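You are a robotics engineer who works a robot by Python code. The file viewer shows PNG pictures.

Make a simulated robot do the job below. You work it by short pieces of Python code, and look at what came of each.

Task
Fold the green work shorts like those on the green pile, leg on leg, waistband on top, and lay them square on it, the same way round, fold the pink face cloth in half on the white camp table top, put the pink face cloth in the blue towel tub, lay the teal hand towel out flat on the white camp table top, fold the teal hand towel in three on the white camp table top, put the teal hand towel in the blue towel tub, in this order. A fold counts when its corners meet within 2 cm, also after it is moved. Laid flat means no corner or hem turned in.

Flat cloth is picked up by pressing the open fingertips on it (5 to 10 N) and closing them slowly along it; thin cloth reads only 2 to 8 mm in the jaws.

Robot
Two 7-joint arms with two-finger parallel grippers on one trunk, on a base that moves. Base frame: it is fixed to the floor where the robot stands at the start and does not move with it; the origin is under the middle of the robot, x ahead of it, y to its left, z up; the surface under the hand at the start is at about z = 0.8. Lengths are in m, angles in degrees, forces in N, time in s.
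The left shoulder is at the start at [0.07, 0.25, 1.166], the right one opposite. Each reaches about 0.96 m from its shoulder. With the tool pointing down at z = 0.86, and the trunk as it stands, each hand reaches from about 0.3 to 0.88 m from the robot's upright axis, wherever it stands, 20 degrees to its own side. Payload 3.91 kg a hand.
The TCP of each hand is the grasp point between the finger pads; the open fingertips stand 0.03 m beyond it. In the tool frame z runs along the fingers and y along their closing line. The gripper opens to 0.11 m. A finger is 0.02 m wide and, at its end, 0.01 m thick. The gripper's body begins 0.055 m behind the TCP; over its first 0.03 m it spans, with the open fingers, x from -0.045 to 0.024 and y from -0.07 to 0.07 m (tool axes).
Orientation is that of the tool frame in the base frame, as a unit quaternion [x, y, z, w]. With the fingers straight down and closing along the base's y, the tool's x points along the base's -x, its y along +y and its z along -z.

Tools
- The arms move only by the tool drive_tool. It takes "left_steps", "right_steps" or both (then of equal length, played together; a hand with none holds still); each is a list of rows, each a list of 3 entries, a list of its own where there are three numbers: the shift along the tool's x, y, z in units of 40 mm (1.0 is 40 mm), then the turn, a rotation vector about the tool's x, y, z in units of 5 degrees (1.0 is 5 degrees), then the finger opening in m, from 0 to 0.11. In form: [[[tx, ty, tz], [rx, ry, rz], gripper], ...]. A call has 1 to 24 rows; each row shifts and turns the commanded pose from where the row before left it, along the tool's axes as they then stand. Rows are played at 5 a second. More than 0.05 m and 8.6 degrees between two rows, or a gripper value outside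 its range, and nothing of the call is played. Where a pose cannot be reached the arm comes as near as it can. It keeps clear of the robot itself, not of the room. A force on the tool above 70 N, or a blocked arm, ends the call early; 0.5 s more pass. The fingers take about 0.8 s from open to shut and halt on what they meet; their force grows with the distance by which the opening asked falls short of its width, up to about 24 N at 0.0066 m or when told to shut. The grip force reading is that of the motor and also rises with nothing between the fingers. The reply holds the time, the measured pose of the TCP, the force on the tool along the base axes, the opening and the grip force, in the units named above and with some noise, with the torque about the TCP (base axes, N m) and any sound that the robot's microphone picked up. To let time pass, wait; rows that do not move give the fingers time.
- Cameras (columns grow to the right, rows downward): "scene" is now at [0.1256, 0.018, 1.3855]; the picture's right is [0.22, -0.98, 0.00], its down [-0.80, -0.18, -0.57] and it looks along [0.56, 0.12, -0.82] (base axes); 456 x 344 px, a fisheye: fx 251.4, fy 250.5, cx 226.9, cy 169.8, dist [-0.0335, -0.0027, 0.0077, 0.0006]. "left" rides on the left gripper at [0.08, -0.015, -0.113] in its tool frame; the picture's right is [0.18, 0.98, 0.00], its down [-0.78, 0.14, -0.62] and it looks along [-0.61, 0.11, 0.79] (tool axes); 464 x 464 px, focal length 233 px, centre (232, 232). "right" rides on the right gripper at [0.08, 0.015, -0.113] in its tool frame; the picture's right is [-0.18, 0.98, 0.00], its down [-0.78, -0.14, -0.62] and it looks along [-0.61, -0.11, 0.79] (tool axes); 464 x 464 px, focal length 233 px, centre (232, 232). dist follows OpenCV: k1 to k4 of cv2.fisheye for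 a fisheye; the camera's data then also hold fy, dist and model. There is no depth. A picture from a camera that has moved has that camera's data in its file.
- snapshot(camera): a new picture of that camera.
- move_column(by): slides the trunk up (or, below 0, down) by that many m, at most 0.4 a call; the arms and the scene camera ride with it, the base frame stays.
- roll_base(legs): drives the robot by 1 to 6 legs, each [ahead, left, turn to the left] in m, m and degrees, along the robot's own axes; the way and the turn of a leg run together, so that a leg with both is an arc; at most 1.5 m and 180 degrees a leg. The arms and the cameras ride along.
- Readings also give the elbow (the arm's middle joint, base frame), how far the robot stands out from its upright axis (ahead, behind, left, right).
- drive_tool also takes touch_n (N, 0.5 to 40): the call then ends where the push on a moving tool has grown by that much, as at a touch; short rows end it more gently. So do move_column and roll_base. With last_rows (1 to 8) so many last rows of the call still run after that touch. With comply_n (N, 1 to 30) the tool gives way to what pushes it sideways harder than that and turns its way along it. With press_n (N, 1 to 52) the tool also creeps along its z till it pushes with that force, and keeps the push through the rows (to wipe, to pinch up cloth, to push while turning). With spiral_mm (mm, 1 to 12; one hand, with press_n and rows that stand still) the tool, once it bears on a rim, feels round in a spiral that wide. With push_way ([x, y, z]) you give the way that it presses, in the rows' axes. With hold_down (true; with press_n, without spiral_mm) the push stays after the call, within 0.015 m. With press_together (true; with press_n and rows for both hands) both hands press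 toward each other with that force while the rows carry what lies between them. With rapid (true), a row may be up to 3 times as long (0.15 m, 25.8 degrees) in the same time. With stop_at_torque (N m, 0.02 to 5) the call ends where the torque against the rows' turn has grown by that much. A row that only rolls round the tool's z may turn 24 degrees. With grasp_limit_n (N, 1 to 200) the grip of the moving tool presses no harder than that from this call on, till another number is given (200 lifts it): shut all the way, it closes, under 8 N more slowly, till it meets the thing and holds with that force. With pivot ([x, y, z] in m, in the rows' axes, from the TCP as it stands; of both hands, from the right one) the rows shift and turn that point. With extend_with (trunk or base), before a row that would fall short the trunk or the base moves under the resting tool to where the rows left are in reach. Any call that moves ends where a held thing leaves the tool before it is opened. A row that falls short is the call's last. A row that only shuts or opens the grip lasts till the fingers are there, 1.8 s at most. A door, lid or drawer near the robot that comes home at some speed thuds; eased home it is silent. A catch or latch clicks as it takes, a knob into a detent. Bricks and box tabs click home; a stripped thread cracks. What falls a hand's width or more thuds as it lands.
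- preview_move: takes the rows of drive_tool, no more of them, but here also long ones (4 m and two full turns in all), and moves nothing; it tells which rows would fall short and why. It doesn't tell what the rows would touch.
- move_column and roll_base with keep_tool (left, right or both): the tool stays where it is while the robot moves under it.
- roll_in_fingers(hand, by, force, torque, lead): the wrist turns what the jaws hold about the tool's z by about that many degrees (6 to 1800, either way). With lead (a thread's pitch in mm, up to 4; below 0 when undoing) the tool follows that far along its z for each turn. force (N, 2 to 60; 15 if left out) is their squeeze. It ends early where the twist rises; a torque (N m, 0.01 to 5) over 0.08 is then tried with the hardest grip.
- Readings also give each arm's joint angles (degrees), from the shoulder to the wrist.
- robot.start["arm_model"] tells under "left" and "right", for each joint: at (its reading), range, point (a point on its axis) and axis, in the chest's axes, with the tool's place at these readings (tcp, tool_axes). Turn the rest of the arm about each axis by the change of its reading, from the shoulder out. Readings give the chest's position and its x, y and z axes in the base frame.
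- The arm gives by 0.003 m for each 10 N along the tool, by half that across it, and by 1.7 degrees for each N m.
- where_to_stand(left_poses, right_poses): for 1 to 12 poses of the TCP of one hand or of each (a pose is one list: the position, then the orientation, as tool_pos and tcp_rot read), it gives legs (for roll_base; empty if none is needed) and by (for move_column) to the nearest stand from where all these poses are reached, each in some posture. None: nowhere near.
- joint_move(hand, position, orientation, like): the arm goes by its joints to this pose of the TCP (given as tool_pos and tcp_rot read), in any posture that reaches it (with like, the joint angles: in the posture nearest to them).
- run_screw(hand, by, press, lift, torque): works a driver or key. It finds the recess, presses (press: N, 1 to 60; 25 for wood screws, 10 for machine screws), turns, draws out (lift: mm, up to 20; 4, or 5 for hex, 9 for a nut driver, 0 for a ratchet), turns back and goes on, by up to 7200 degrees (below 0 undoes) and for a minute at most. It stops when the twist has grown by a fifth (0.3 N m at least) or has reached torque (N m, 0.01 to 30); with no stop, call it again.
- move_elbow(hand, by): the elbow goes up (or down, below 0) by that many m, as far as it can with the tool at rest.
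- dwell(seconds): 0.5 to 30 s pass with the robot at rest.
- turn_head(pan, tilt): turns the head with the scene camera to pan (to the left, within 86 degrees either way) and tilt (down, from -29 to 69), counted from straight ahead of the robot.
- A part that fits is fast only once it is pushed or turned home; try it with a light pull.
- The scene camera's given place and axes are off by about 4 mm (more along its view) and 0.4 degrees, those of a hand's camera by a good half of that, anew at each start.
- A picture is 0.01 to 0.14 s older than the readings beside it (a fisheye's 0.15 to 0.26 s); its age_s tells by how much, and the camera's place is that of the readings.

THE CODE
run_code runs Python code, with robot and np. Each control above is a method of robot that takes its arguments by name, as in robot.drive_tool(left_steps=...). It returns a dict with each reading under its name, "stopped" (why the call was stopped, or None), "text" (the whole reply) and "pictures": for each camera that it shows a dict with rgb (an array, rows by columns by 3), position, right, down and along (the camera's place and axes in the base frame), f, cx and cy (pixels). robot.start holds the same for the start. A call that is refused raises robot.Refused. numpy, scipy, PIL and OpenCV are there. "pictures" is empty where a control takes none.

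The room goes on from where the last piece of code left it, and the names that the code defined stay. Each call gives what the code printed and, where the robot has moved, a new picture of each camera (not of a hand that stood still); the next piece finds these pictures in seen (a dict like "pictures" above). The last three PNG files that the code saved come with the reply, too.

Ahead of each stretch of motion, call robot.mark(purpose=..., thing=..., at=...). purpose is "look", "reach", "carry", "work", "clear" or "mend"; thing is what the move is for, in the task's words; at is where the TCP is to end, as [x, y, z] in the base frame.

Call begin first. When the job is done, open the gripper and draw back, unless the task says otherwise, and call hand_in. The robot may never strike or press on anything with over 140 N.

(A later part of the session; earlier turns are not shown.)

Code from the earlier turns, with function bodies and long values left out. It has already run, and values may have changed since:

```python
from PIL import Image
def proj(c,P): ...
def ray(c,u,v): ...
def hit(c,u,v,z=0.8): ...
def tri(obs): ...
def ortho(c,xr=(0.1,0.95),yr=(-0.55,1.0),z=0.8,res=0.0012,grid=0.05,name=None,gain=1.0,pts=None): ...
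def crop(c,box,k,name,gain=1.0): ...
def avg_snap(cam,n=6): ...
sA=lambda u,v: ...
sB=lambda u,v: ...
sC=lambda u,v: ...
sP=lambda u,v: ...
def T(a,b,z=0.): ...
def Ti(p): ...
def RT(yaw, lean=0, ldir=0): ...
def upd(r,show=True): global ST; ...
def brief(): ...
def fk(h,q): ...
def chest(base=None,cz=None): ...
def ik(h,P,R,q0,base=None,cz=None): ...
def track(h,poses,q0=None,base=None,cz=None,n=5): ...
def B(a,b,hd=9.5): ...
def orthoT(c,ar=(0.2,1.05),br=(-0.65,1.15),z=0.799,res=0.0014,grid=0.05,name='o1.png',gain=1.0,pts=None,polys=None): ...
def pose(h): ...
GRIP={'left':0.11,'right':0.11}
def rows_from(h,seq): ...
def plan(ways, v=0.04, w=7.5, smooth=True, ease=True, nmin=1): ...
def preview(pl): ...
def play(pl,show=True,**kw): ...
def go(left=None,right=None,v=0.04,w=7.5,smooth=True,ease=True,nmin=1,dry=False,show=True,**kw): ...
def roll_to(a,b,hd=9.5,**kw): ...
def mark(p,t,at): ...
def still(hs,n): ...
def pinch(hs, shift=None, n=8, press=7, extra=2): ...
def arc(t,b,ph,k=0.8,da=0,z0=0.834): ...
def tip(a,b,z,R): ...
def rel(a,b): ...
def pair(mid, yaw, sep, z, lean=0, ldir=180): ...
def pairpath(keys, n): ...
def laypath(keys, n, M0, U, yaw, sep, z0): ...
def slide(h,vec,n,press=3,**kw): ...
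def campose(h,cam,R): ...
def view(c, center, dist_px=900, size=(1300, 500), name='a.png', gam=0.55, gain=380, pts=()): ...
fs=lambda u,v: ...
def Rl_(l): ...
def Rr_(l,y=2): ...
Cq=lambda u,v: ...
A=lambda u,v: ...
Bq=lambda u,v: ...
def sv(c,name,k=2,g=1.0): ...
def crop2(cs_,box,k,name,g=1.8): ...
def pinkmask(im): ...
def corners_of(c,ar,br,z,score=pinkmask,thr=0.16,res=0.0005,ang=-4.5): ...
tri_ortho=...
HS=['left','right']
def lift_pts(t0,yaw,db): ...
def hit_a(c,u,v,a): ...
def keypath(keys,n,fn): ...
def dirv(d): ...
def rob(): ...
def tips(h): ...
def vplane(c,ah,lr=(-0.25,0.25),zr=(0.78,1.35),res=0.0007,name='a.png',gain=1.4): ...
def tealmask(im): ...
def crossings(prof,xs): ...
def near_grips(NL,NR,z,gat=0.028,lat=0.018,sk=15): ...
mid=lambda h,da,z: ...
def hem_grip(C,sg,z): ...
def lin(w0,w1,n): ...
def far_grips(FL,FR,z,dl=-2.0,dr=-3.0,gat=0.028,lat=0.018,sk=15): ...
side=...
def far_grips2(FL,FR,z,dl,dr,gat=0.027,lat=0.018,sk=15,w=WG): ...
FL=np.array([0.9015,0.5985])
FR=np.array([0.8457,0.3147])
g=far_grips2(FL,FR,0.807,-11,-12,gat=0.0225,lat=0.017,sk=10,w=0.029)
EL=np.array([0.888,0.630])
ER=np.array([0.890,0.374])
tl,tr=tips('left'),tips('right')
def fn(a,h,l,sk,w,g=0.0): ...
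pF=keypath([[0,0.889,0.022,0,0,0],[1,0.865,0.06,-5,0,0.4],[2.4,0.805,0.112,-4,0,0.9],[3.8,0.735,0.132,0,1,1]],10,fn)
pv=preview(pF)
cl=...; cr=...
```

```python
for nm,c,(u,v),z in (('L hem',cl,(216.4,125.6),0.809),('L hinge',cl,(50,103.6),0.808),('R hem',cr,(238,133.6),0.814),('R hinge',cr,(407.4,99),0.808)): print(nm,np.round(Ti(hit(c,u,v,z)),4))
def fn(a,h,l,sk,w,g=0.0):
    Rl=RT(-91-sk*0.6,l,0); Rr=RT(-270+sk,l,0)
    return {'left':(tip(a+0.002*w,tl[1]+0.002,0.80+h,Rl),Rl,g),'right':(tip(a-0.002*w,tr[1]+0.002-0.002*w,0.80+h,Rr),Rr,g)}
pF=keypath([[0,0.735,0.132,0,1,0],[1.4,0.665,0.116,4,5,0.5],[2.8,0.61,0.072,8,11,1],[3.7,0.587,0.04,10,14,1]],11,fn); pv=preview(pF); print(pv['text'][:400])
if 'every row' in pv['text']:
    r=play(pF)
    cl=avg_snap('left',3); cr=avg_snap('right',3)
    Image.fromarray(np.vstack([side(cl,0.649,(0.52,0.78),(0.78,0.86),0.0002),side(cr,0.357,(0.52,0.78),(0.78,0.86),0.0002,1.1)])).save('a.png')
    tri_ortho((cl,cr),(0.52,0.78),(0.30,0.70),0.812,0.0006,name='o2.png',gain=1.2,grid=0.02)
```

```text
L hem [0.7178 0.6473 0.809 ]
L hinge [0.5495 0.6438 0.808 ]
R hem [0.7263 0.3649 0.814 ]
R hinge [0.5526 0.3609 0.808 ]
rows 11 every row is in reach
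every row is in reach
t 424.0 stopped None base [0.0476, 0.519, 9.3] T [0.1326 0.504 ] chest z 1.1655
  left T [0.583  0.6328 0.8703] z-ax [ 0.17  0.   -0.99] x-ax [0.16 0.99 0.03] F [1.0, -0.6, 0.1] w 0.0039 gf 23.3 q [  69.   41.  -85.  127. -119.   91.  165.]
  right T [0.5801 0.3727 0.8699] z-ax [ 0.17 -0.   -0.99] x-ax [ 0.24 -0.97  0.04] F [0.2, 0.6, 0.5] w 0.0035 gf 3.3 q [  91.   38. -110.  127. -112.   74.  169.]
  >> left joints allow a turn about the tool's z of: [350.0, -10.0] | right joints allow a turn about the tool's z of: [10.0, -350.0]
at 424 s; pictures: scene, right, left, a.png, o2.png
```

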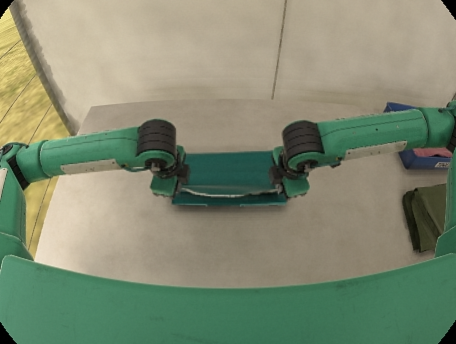

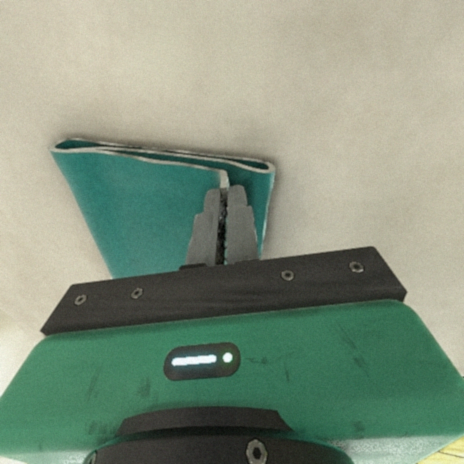

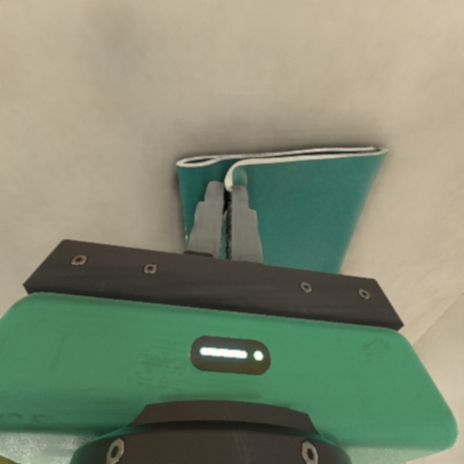

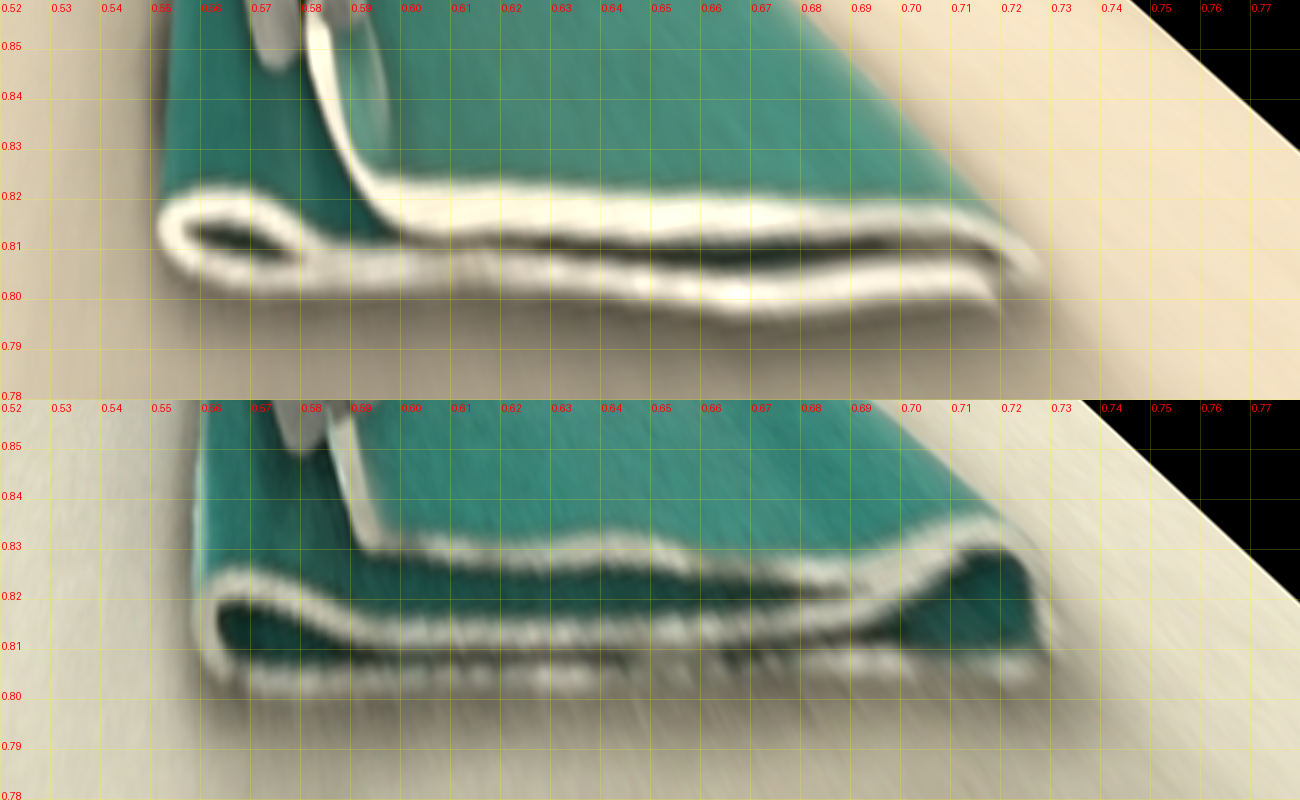

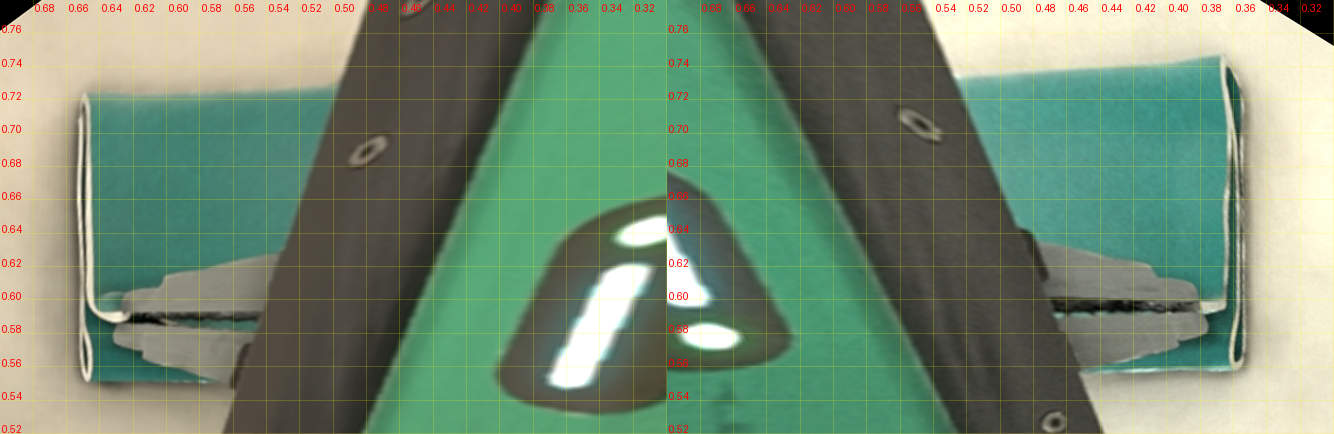

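```python
print(tips('left'), tips('right'), GRIP)
```

```text
[0.5882 0.6328 0.8407] [0.5852 0.3727 0.8403] {'left': 0.0, 'right': 0.0}
at 424 s; pictures: none, as the robot has not moved
```

```python
cl=avg_snap('left',4); cr=avg_snap('right',4); cs=avg_snap('scene',4)
crop2([cl,cr],(0,0,464,464),2,'both.png',1.2)
Image.fromarray(np.vstack([side(cl,0.649),side(cr,0.357)])).save('side.png')
sv(cs,'sc.png',2,1.0)
print(tl,tr)
for h in HS: print(h, tips(h))
```

```text
[0.8872 0.6306 0.8221] [0.8904 0.3726 0.8214]
left [0.5882 0.6328 0.8407]
right [0.5852 0.3727 0.8403]
at 424 s; pictures: both.png, side.png, sc.png
```

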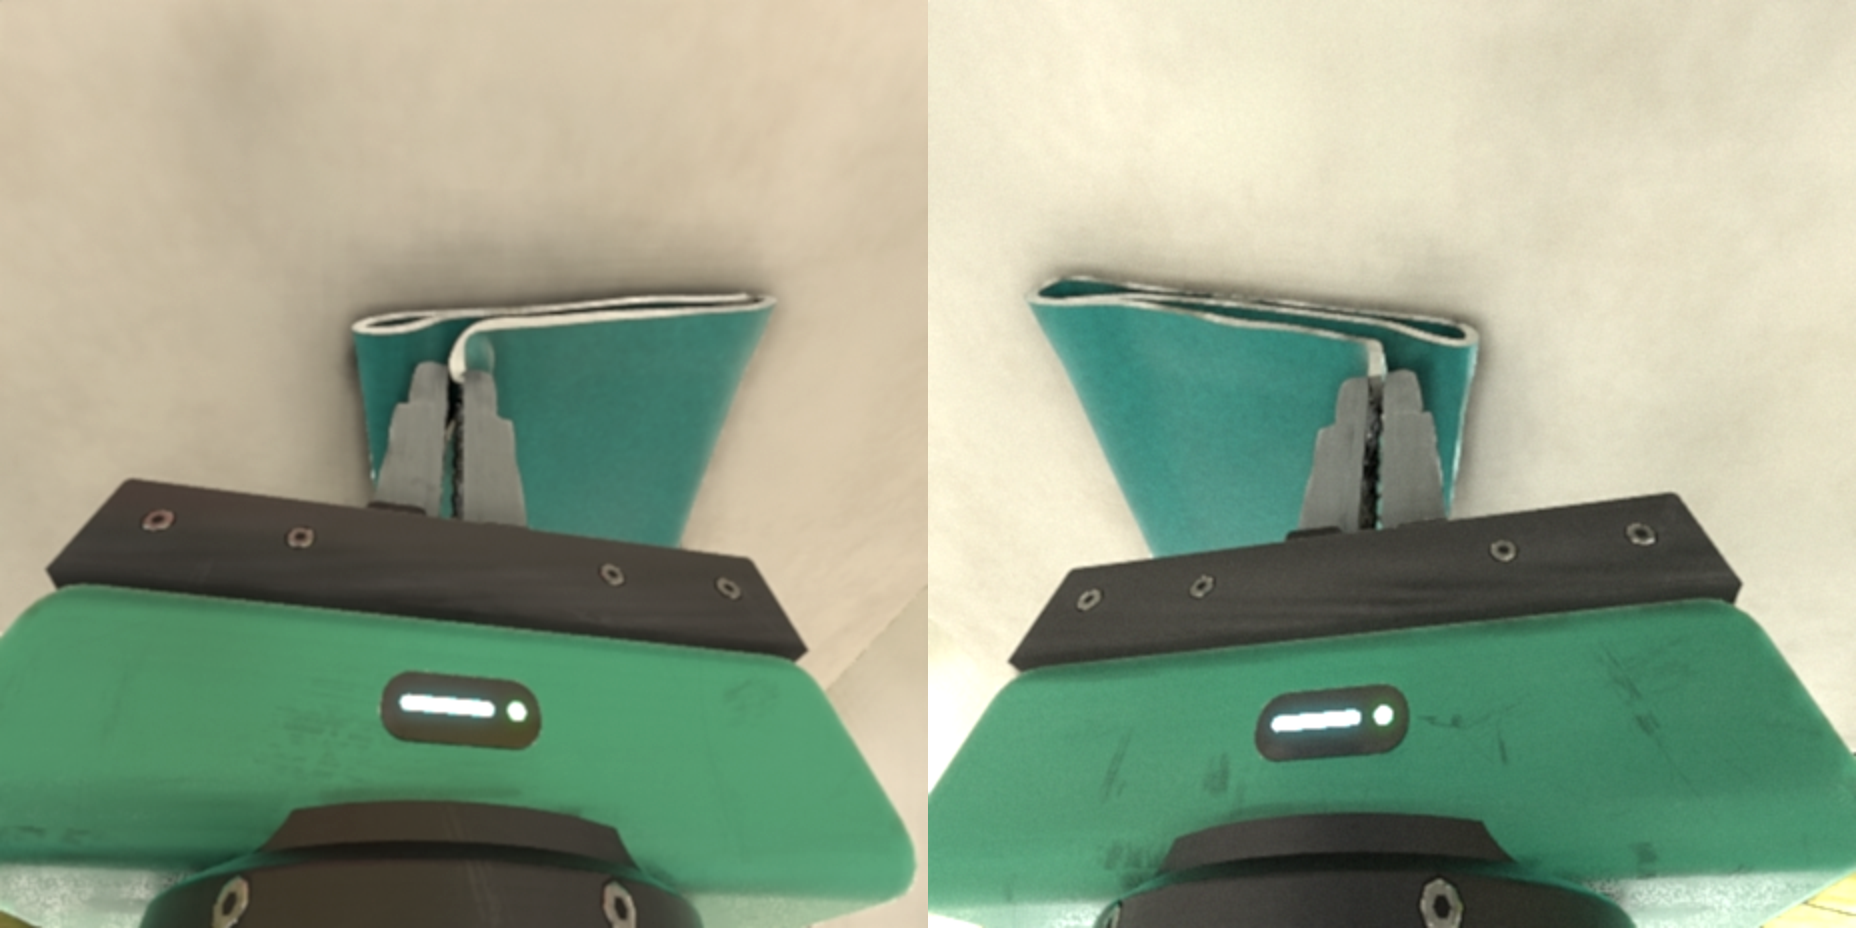

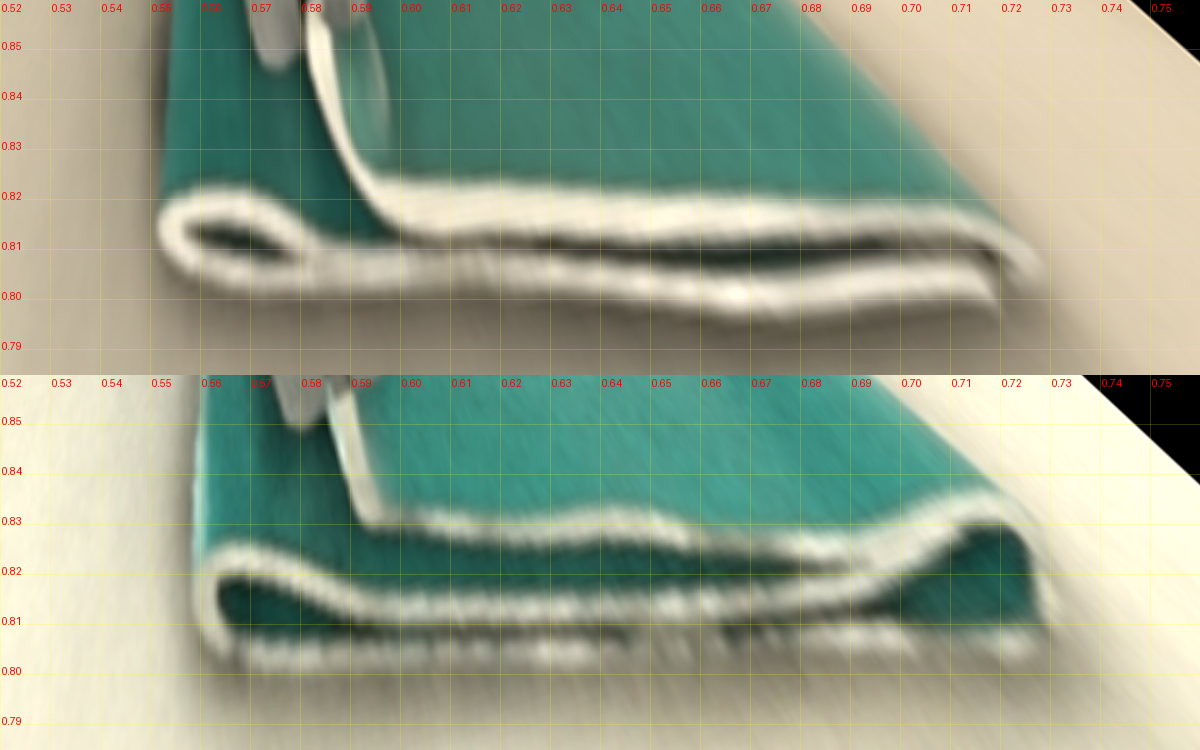

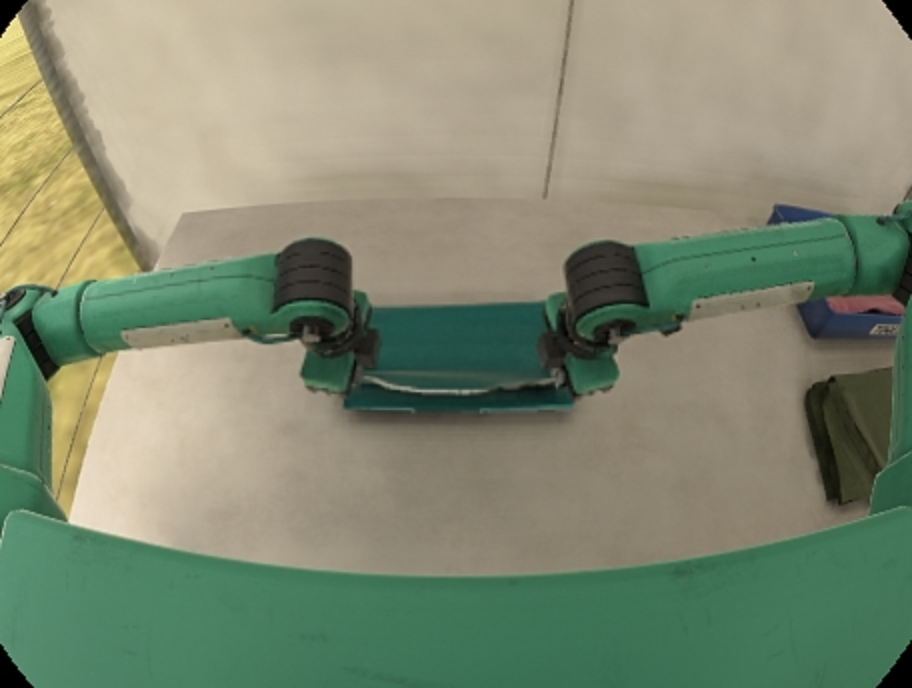

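```python
for l1,sk1 in ((22,14),(22,18),(20,20),(18,20),(15,18)):
    W=keypath([[0,0.587,0.04,10,14,1],[1,0.579,0.026,l1,sk1,1]],5,fn)
    pv=preview(W); print(l1,sk1,pv['text'][:200])
```

```text
rows 5 every row is in reach
22 14 every row is in reach
rows 5 every row is in reach
22 18 every row is in reach
rows 5 every row is in reach
20 20 every row is in reach
rows 5 every row is in reach
18 20 every row is in reach
rows 5 every row is in reach
15 18 every row is in reach
at 424 s; pictures: scene
```

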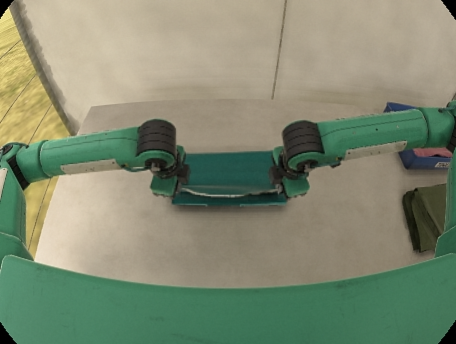

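```python
W=keypath([[0,0.587,0.04,10,14,1],[1,0.579,0.026,24,14,1]],5,fn)
pv=preview(W); print(pv['text'][:200])
if 'every row' in pv['text']:
    mark('work','teal hand towel',W['left'][-1][0])
    r=play(W)
cl=avg_snap('left',4); cr=avg_snap('right',4); cs=avg_snap('scene',4)
crop2([cl,cr],(100,80,420,280),3,'both.png',1.2)
Image.fromarray(np.vstack([side(cl,0.649),side(cr,0.357)])).save('side.png')
for h in HS: print(h, tips(h))
```

```text
rows 5 every row is in reach
every row is in reach
t 425.5 stopped None base [0.0476, 0.519, 9.3] T [0.1326 0.504 ] chest z 1.165
  left T [0.5696 0.632  0.8534] z-ax [ 0.4  -0.   -0.91] x-ax [0.15 0.99 0.06] F [0.8, -0.4, 0.1] w 0.0039 gf 23.6 q [  66.   42.  -91.  134. -139.   91.  172.]
  right T [0.5646 0.3722 0.8526] z-ax [ 0.41  0.   -0.91] x-ax [ 0.22 -0.97  0.1 ] F [0.0, 0.5, 0.3] w 0.0035 gf 3.1 q [  72.   41.  -98.  134. -138.   88.  173.]
  >> left joints allow a turn about the tool's z of: [360.0, -40.0] | right joints allow a turn about the tool's z of: [40.0, -360.0]
left [0.5818 0.6319 0.826 ]
right [0.5769 0.3723 0.8252]
at 426 s; pictures: scene, right, left, both.png, side.png
```

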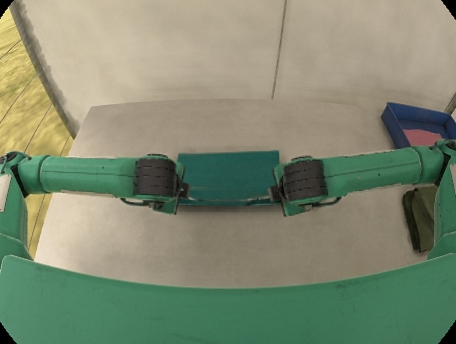

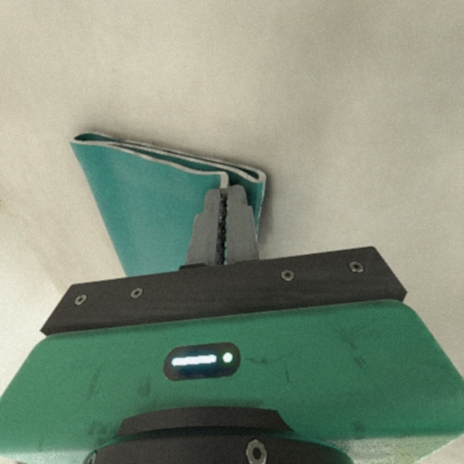

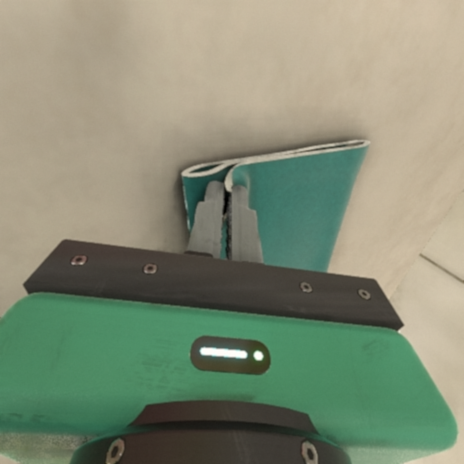

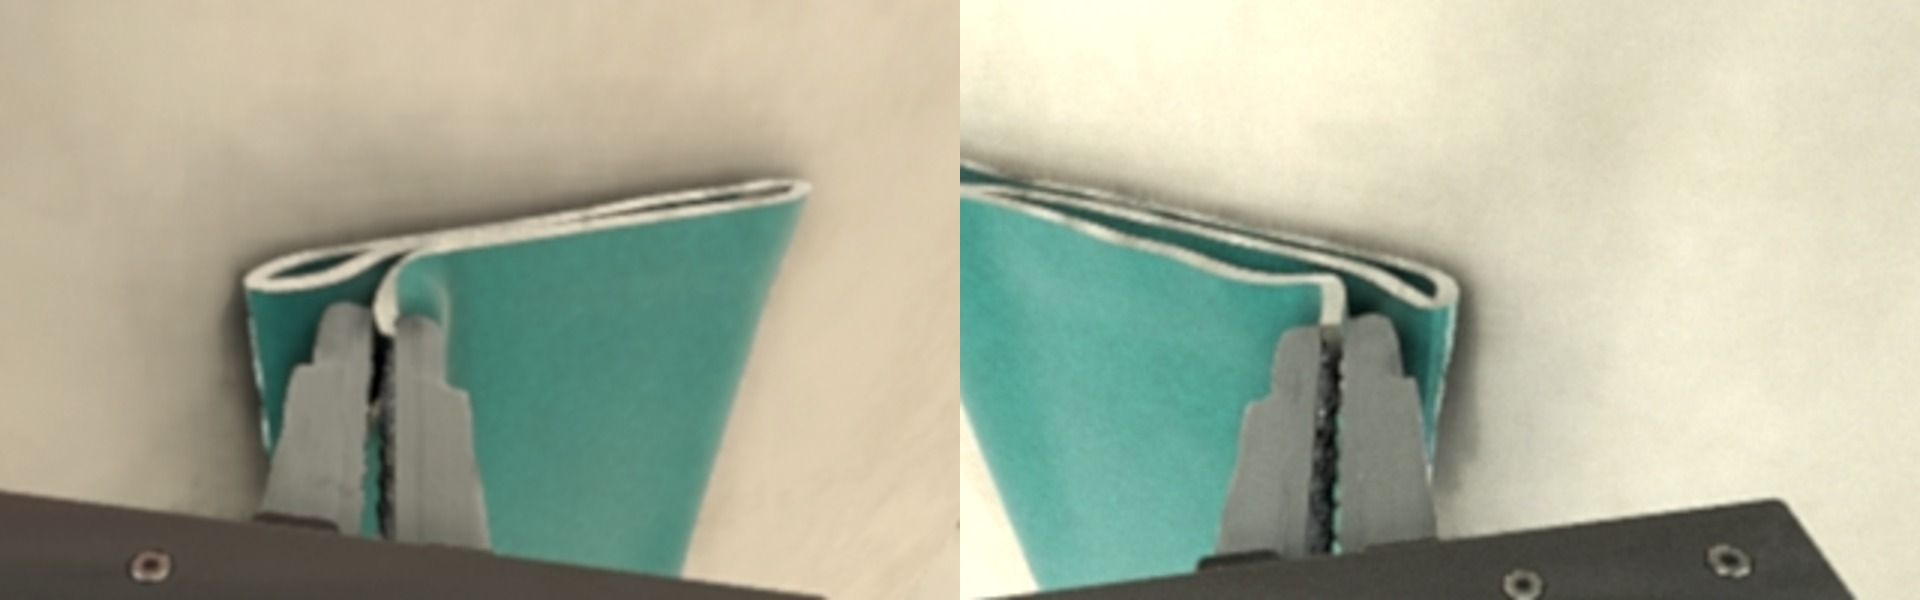

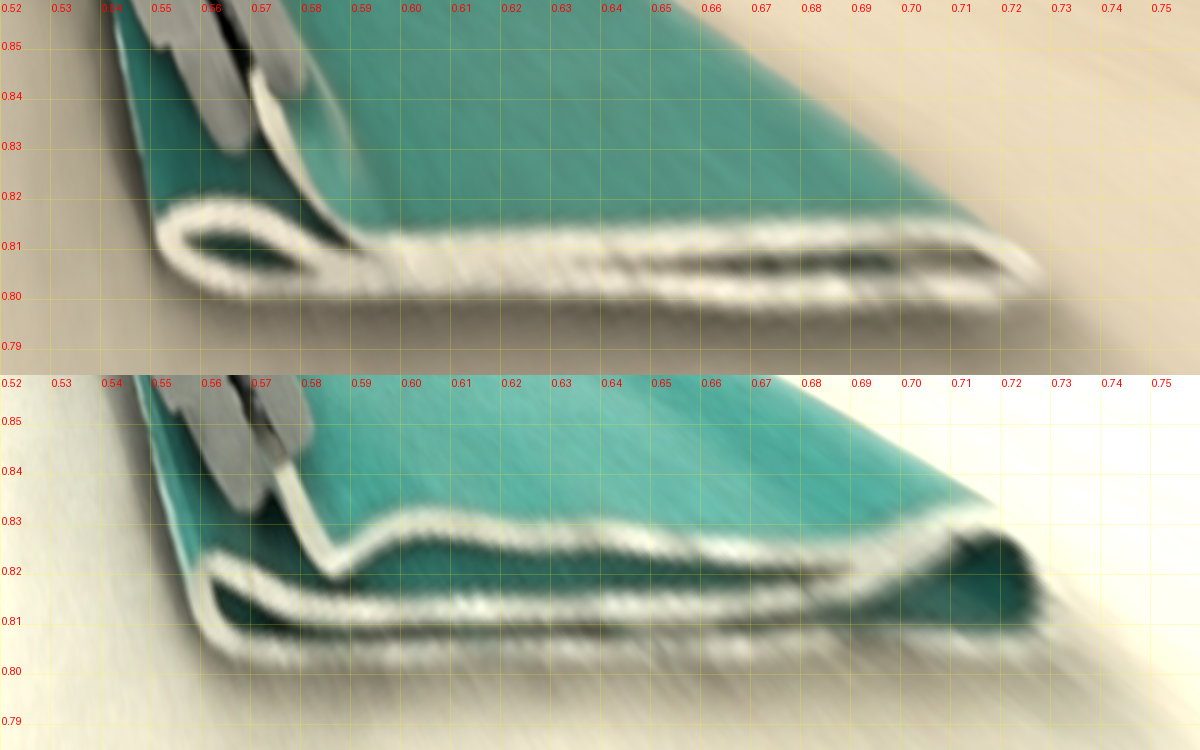

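```python
cl=avg_snap('left',8)
crop2([cl],(190,150,280,250),10,'z.png',1.3)
crop2([cs],(150,140,310,230),7,'zs.png',1.4)
```

```text
at 426 s; pictures: z.png, zs.png
```

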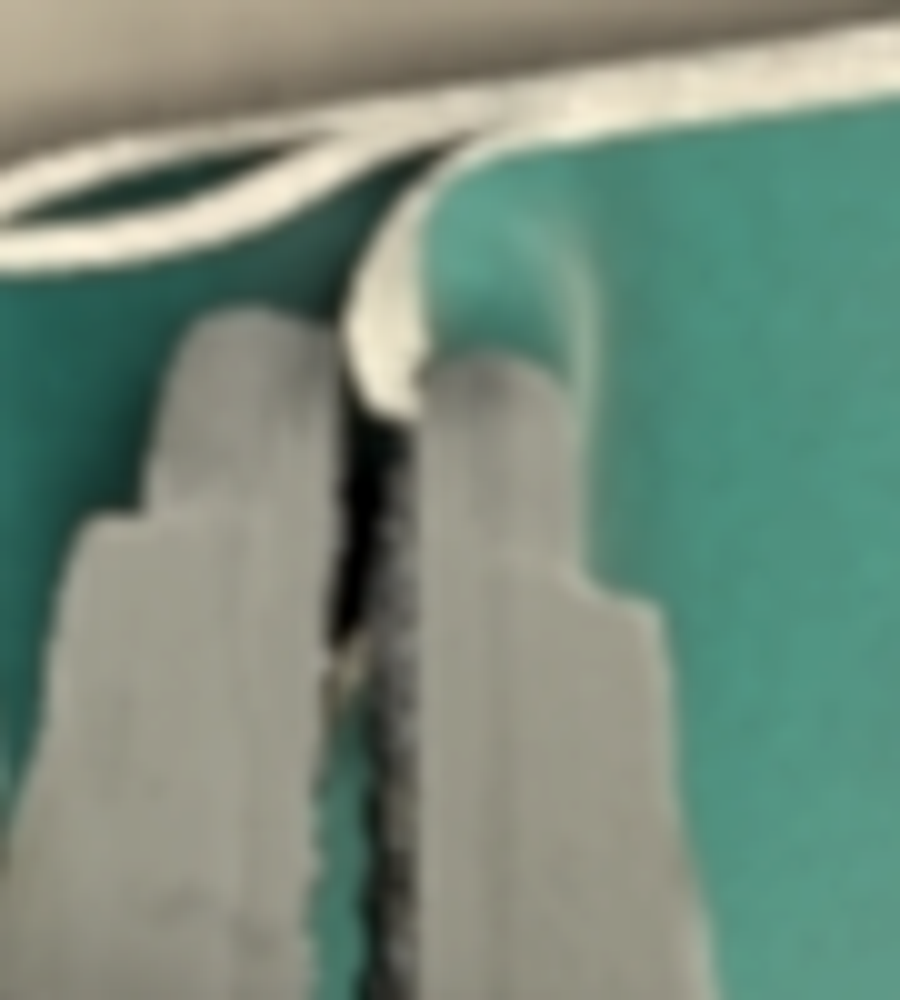

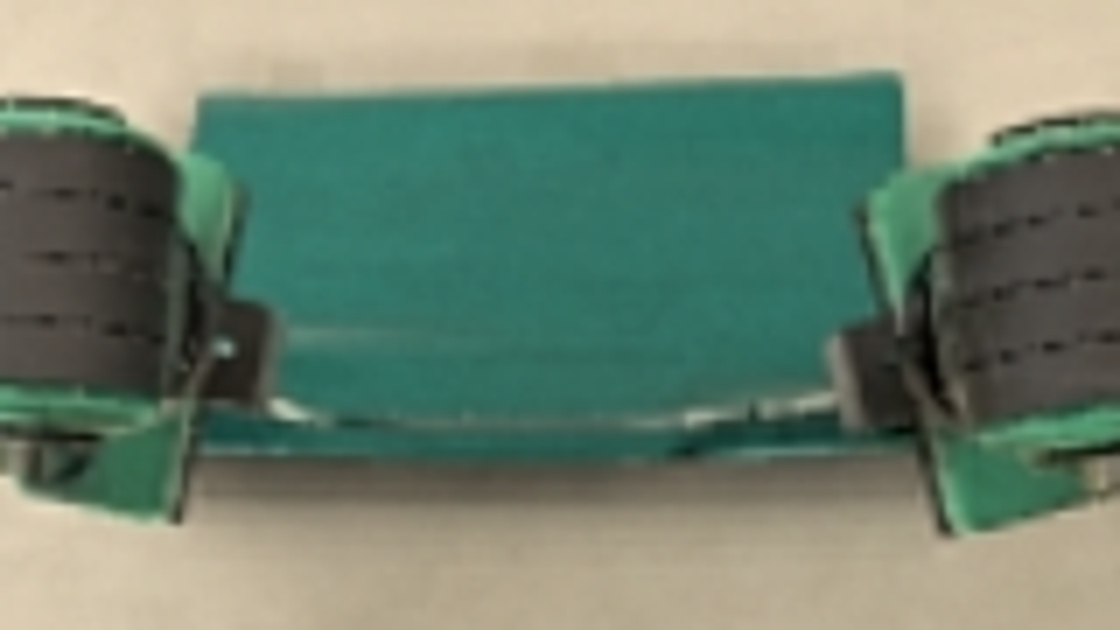

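```python
W=keypath([[0,0.579,0.026,24,14,1,0.004],[1,0.568,0.029,20,14,1,0.026]],4,fn)
W2={h:W[h]+[W[h][-1]] for h in W}
pv=preview(W2); print(pv['text'][:200])
if 'every row' in pv['text']:
    mark('clear','teal hand towel',W['left'][-1][0])
    r=play(W2)
cl=avg_snap('left',4); cr=avg_snap('right',4); cs=avg_snap('scene',4)
crop2([cl,cr],(130,110,330,260),5,'both.png',1.2)
Image.fromarray(np.vstack([side(cl,0.649),side(cr,0.357)])).save('side.png')
for h in HS: print(h, tips(h))
```

```text
rows 5 every row is in reach
every row is in reach
t 426.8 stopped None base [0.0476, 0.519, 9.3] T [0.1326 0.504 ] chest z 1.1655
  left T [0.559  0.6327 0.8573] z-ax [ 0.34  0.01 -0.94] x-ax [0.15 0.99 0.06] F [1.1, 0.5, 0.4] w 0.0257 gf 0.0 q [  66.   42.  -90.  134. -134.   92.  172.]
  right T [0.5558 0.3729 0.8569] z-ax [ 0.34 -0.   -0.94] x-ax [ 0.22 -0.97  0.08] F [0.1, 0.1, 0.3] w 0.0257 gf 0.0 q [  69.   41.  -94.  134. -133.   90.  170.]
  >> left joints allow a turn about the tool's z of: [360.0, -30.0] | right joints allow a turn about the tool's z of: [40.0, -360.0]
left [0.5693 0.6329 0.8291]
right [0.566  0.3728 0.8287]
at 427 s; pictures: scene, right, left, both.png, side.png
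```

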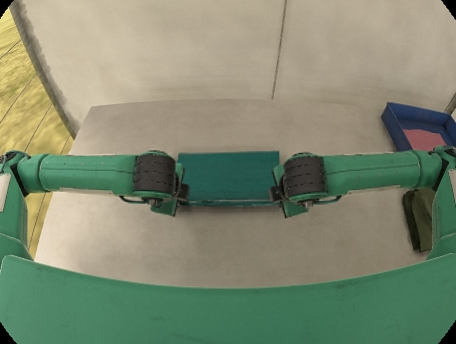

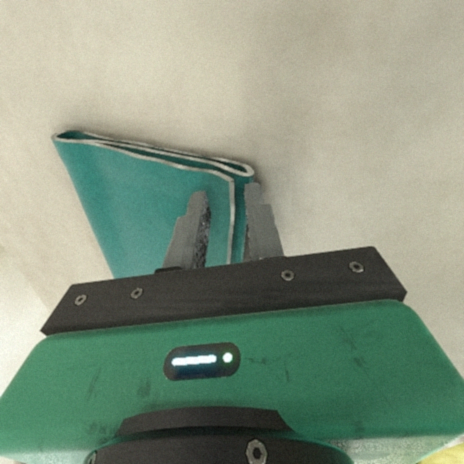

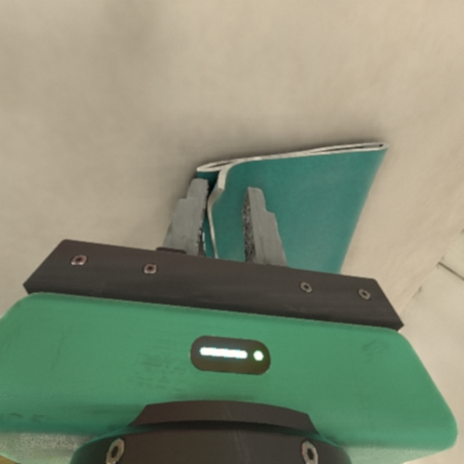

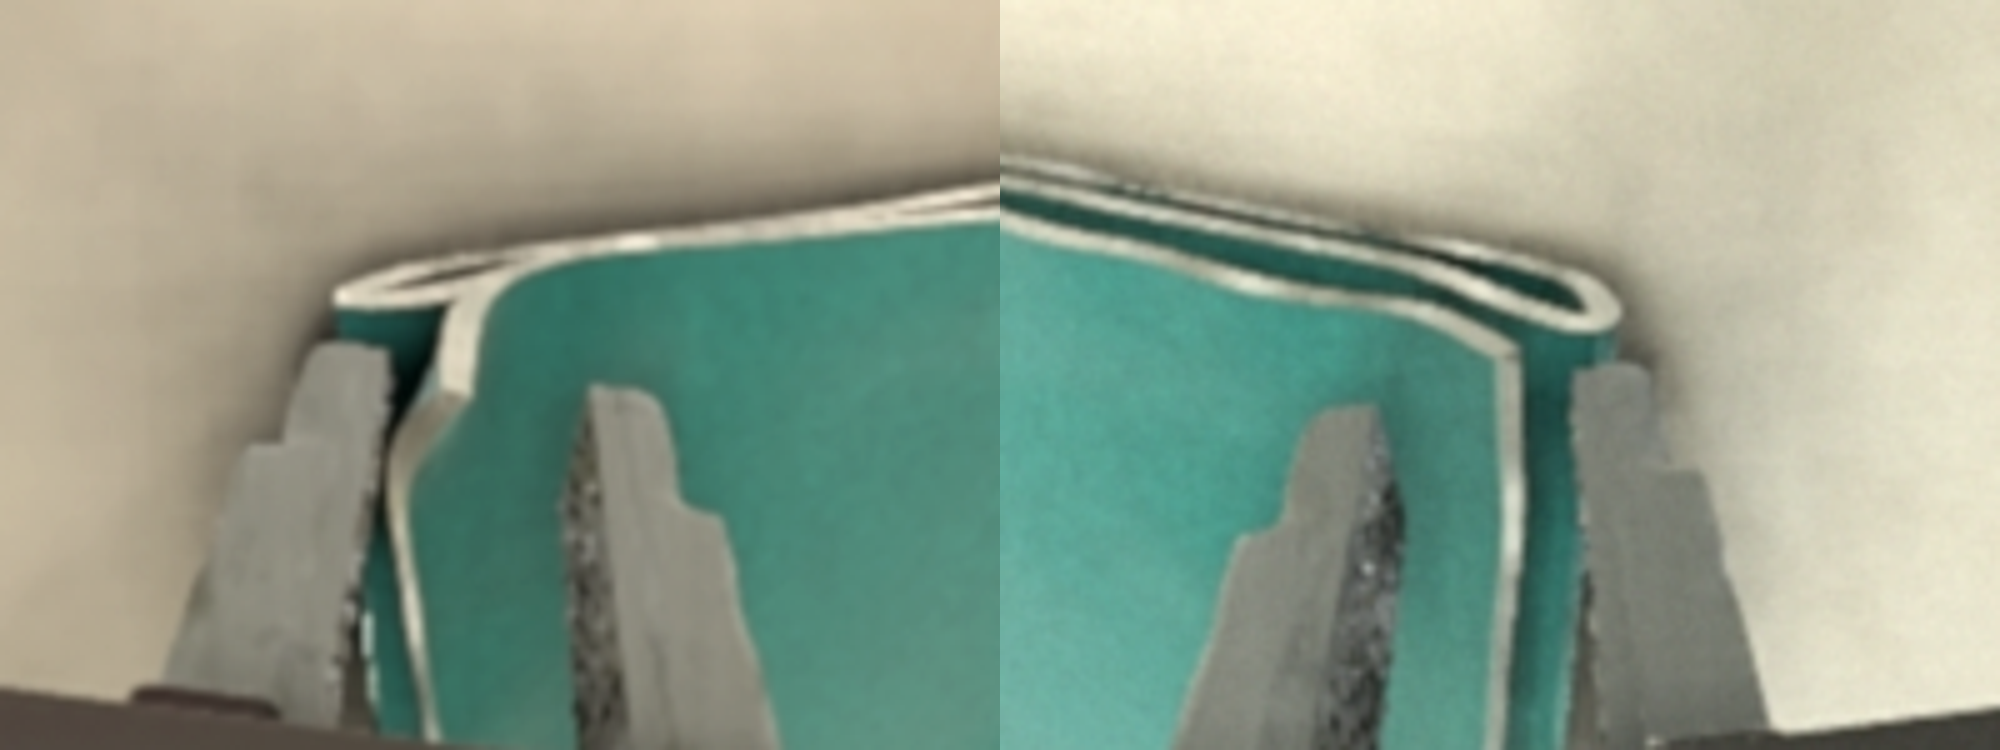

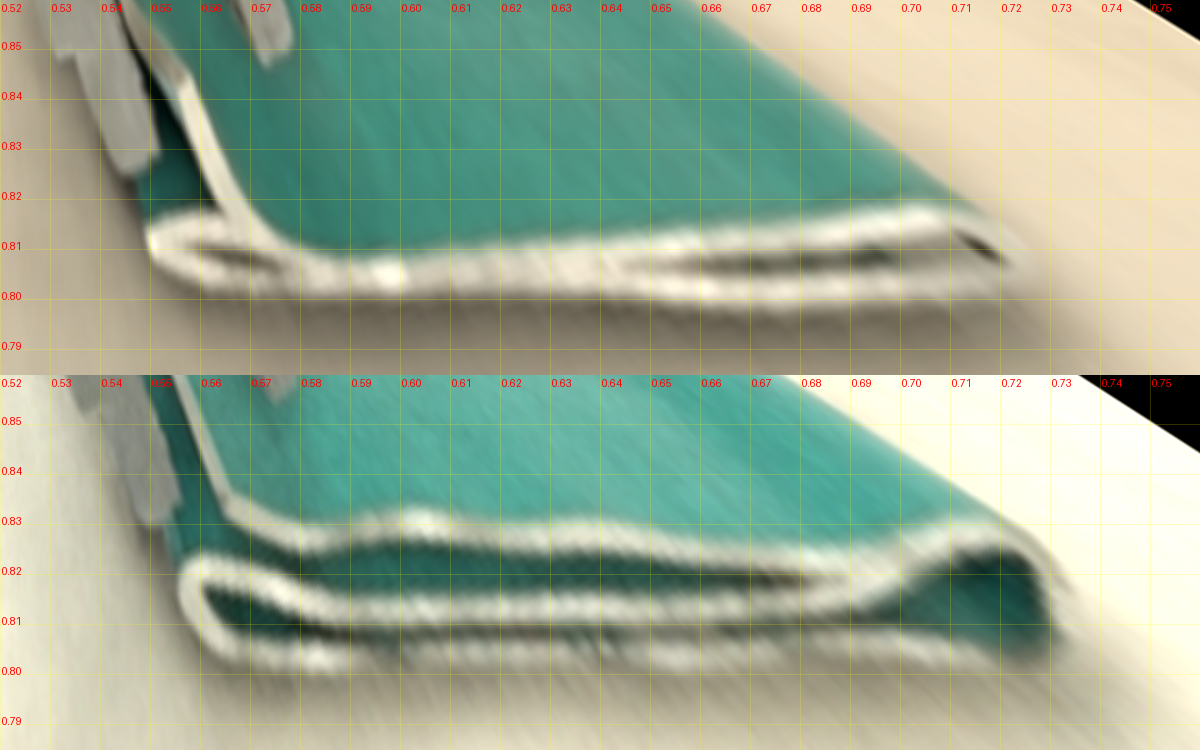

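```python
def fn2(al,bl,zl,ll,gl,ar_,br_,zr_,lr,gr):
    Rl=RT(-99.4,ll,0); Rr=RT(-256,lr,0)
    return {'left':(tip(al,bl,zl,Rl),Rl,gl),'right':(tip(ar_,br_,zr_,Rr),Rr,gr)}
K=[[0,0.5693,0.633,0.829,20,0.026, 0.566,0.3728,0.8287,20,0.026],
   [1,0.558,0.640,0.827,12,0.030, 0.563,0.3728,0.838,14,0.034],
   [2,0.546,0.642,0.8235,7,0.034, 0.563,0.3728,0.850,8,0.042],
   [3,0.532,0.642,0.8225,4,0.036, 0.566,0.3728,0.860,4,0.047]]
W=keypath(K,7,fn2)
pv=preview(W); print(pv['text'][:200])
if 'every row' in pv['text']:
    mark('work','teal hand towel',W['left'][-1][0])
    r=play(W)
cl=avg_snap('left',4); cr=avg_snap('right',4); cs=avg_snap('scene',4)
crop2([cl,cr],(130,110,330,260),5,'both.png',1.2)
Image.fromarray(np.vstack([side(cl,0.649),side(cr,0.357)])).save('side.png')
for h in HS: print(h, tips(h))
```

```text
rows 7 every row is in reach
every row is in reach
t 428.7 stopped None base [0.0476, 0.519, 9.3] T [0.1326 0.504 ] chest z 1.1655
  left T [0.5299 0.642  0.8522] z-ax [ 0.08 -0.   -1.  ] x-ax [0.16 0.99 0.01] F [0.7, -0.1, 0.4] w 0.0359 gf 0.0 q [  66.   43.  -87.  132. -117.   91.  168.]
  right T [0.5642 0.3731 0.8898] z-ax [ 0.07 -0.   -1.  ] x-ax [ 0.24 -0.97  0.02] F [0.1, 0.0, 0.3] w 0.0468 gf 0.1 q [  73.   41.  -86.  127. -109.   92.  162.]
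  >> left joints allow a turn about the tool's z of: [360.0, -20.0] | right joints allow a turn about the tool's z of: [10.0, -340.0]
left [0.5322 0.642  0.8223]
right [0.5663 0.373  0.8599]
at 429 s; pictures: scene, right, left, both.png, side.png
```

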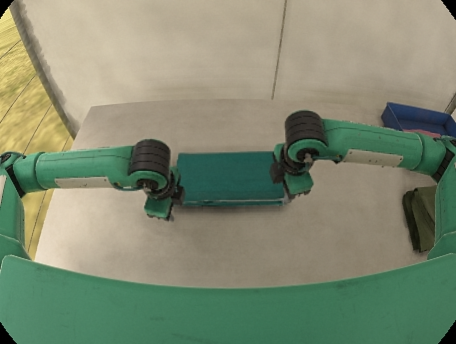

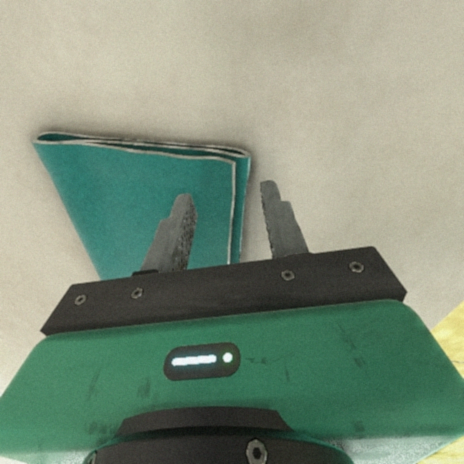

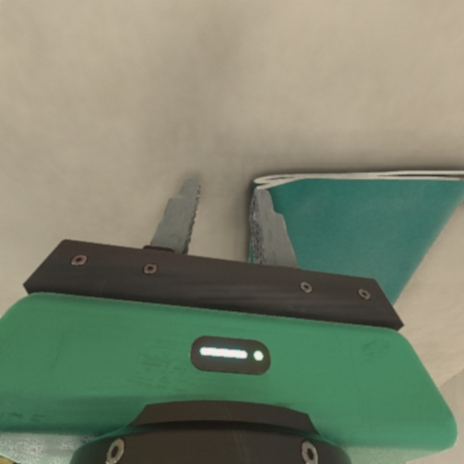

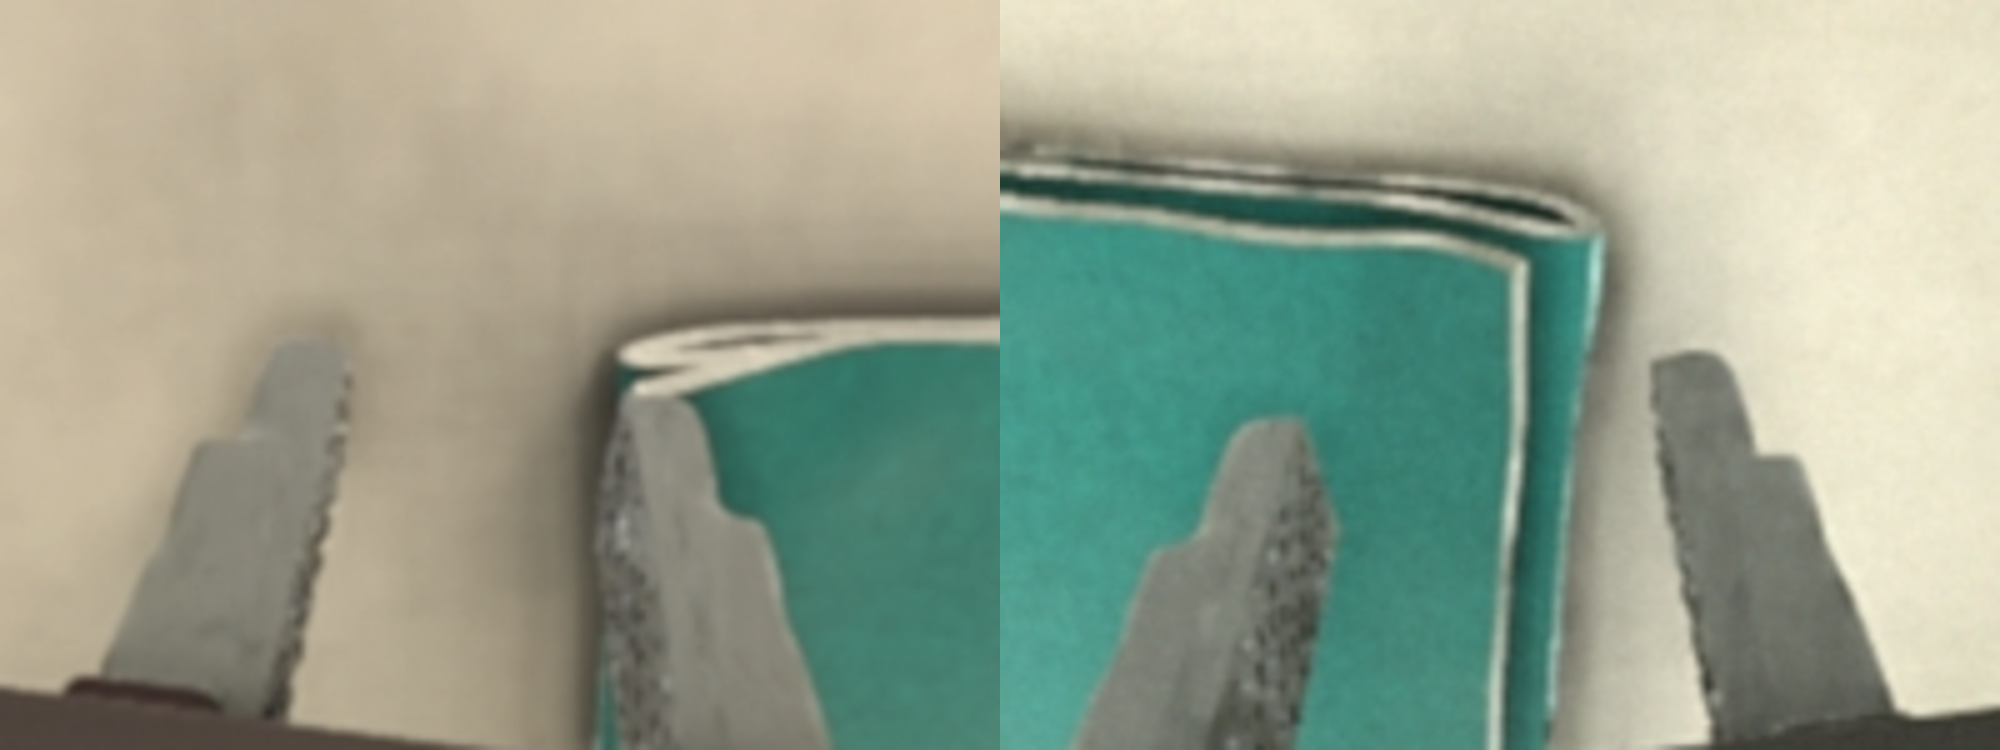

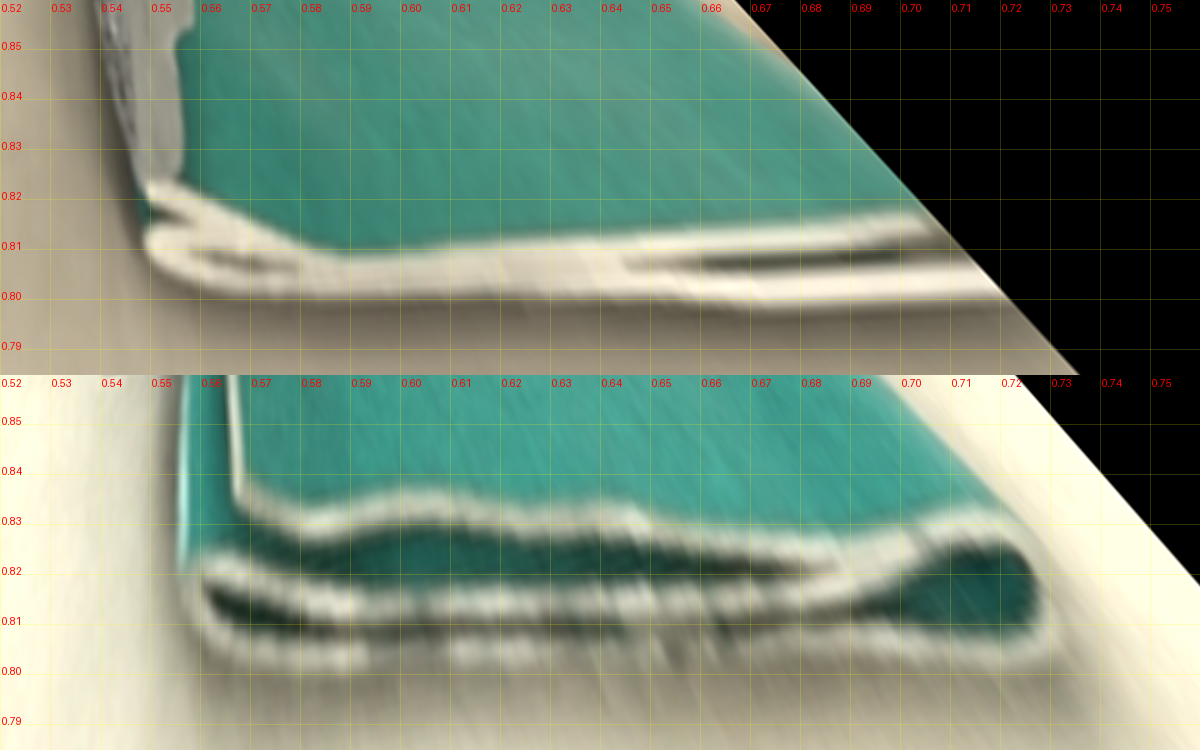

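```python
Rl=RT(-97,4,0)
w=[(tip(0.532,0.642,0.840,Rl),Rl,0.04),(tip(0.560,0.632,0.868,Rl),Rl,0.047)]
pv=go(left=w,v=0.025,dry=True); print(pv['text'][:100])
mark('clear','teal hand towel',w[-1][0])
r=go(left=w,v=0.025)
r=upd(robot.dwell(seconds=1.5))
cl=avg_snap('left',4); cr=avg_snap('right',4); cs=avg_snap('scene',4)
crop2([cl,cr],(20,100,460,290),2,'both.png',1.2)
Image.fromarray(np.vstack([side(cl,0.649),side(cr,0.357)])).save('side.png')
tri_ortho([cl,cr,cs],(0.52,0.76),(0.32,0.69),0.815,0.0006,'tri.png',1.2)
for h in HS: print(h, tips(h))
```

```text
rows 4 every row is in reach
every row is in reach
t 430.2 stopped None base [0.0476, 0.519, 9.3] T [0.1326 0.504 ] chest z 1.1655
  left T [0.5587 0.6321 0.8979] z-ax [ 0.06 -0.   -1.  ] x-ax [0.12 0.99 0.01] F [0.5, -0.2, 0.4] w 0.048 gf 0.1 q [  70.   41.  -82.  128. -109.   95.  169.]
  right T [0.564  0.373  0.8903] z-ax [ 0.07 -0.   -1.  ] x-ax [ 0.24 -0.97  0.02] F [0.1, 0.0, 0.3] w 0.0468 gf 0.1 q [  73.   41.  -86.  128. -109.   92.  162.]
  >> left joints allow a turn about the tool's z of: [340.0, -10.0]
t 431.7 stopped None base [0.0476, 0.519, 9.3] T [0.1326 0.504 ] chest z 1.1655
  left T [0.5586 0.6319 0.8982] z-ax [ 0.06 -0.   -1.  ] x-ax [0.12 0.99 0.01] F [0.6, 0.0, 0.3] w 0.048 gf 0.1 q [  70.   41.  -82.  128. -109.   95.  169.]
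  right T [0.5641 0.3729 0.8902] z-ax [ 0.07 -0.   -1.  ] x-ax [ 0.24 -0.97  0.02] F [0.0, 0.1, 0.3] w 0.0468 gf 0.1 q [  73.   41.  -86.  128. -109.   92.  162.]
left [0.5605 0.6318 0.8683]
right [0.5662 0.3729 0.8603]
at 432 s; pictures: scene, left, both.png, side.png, tri.png
```

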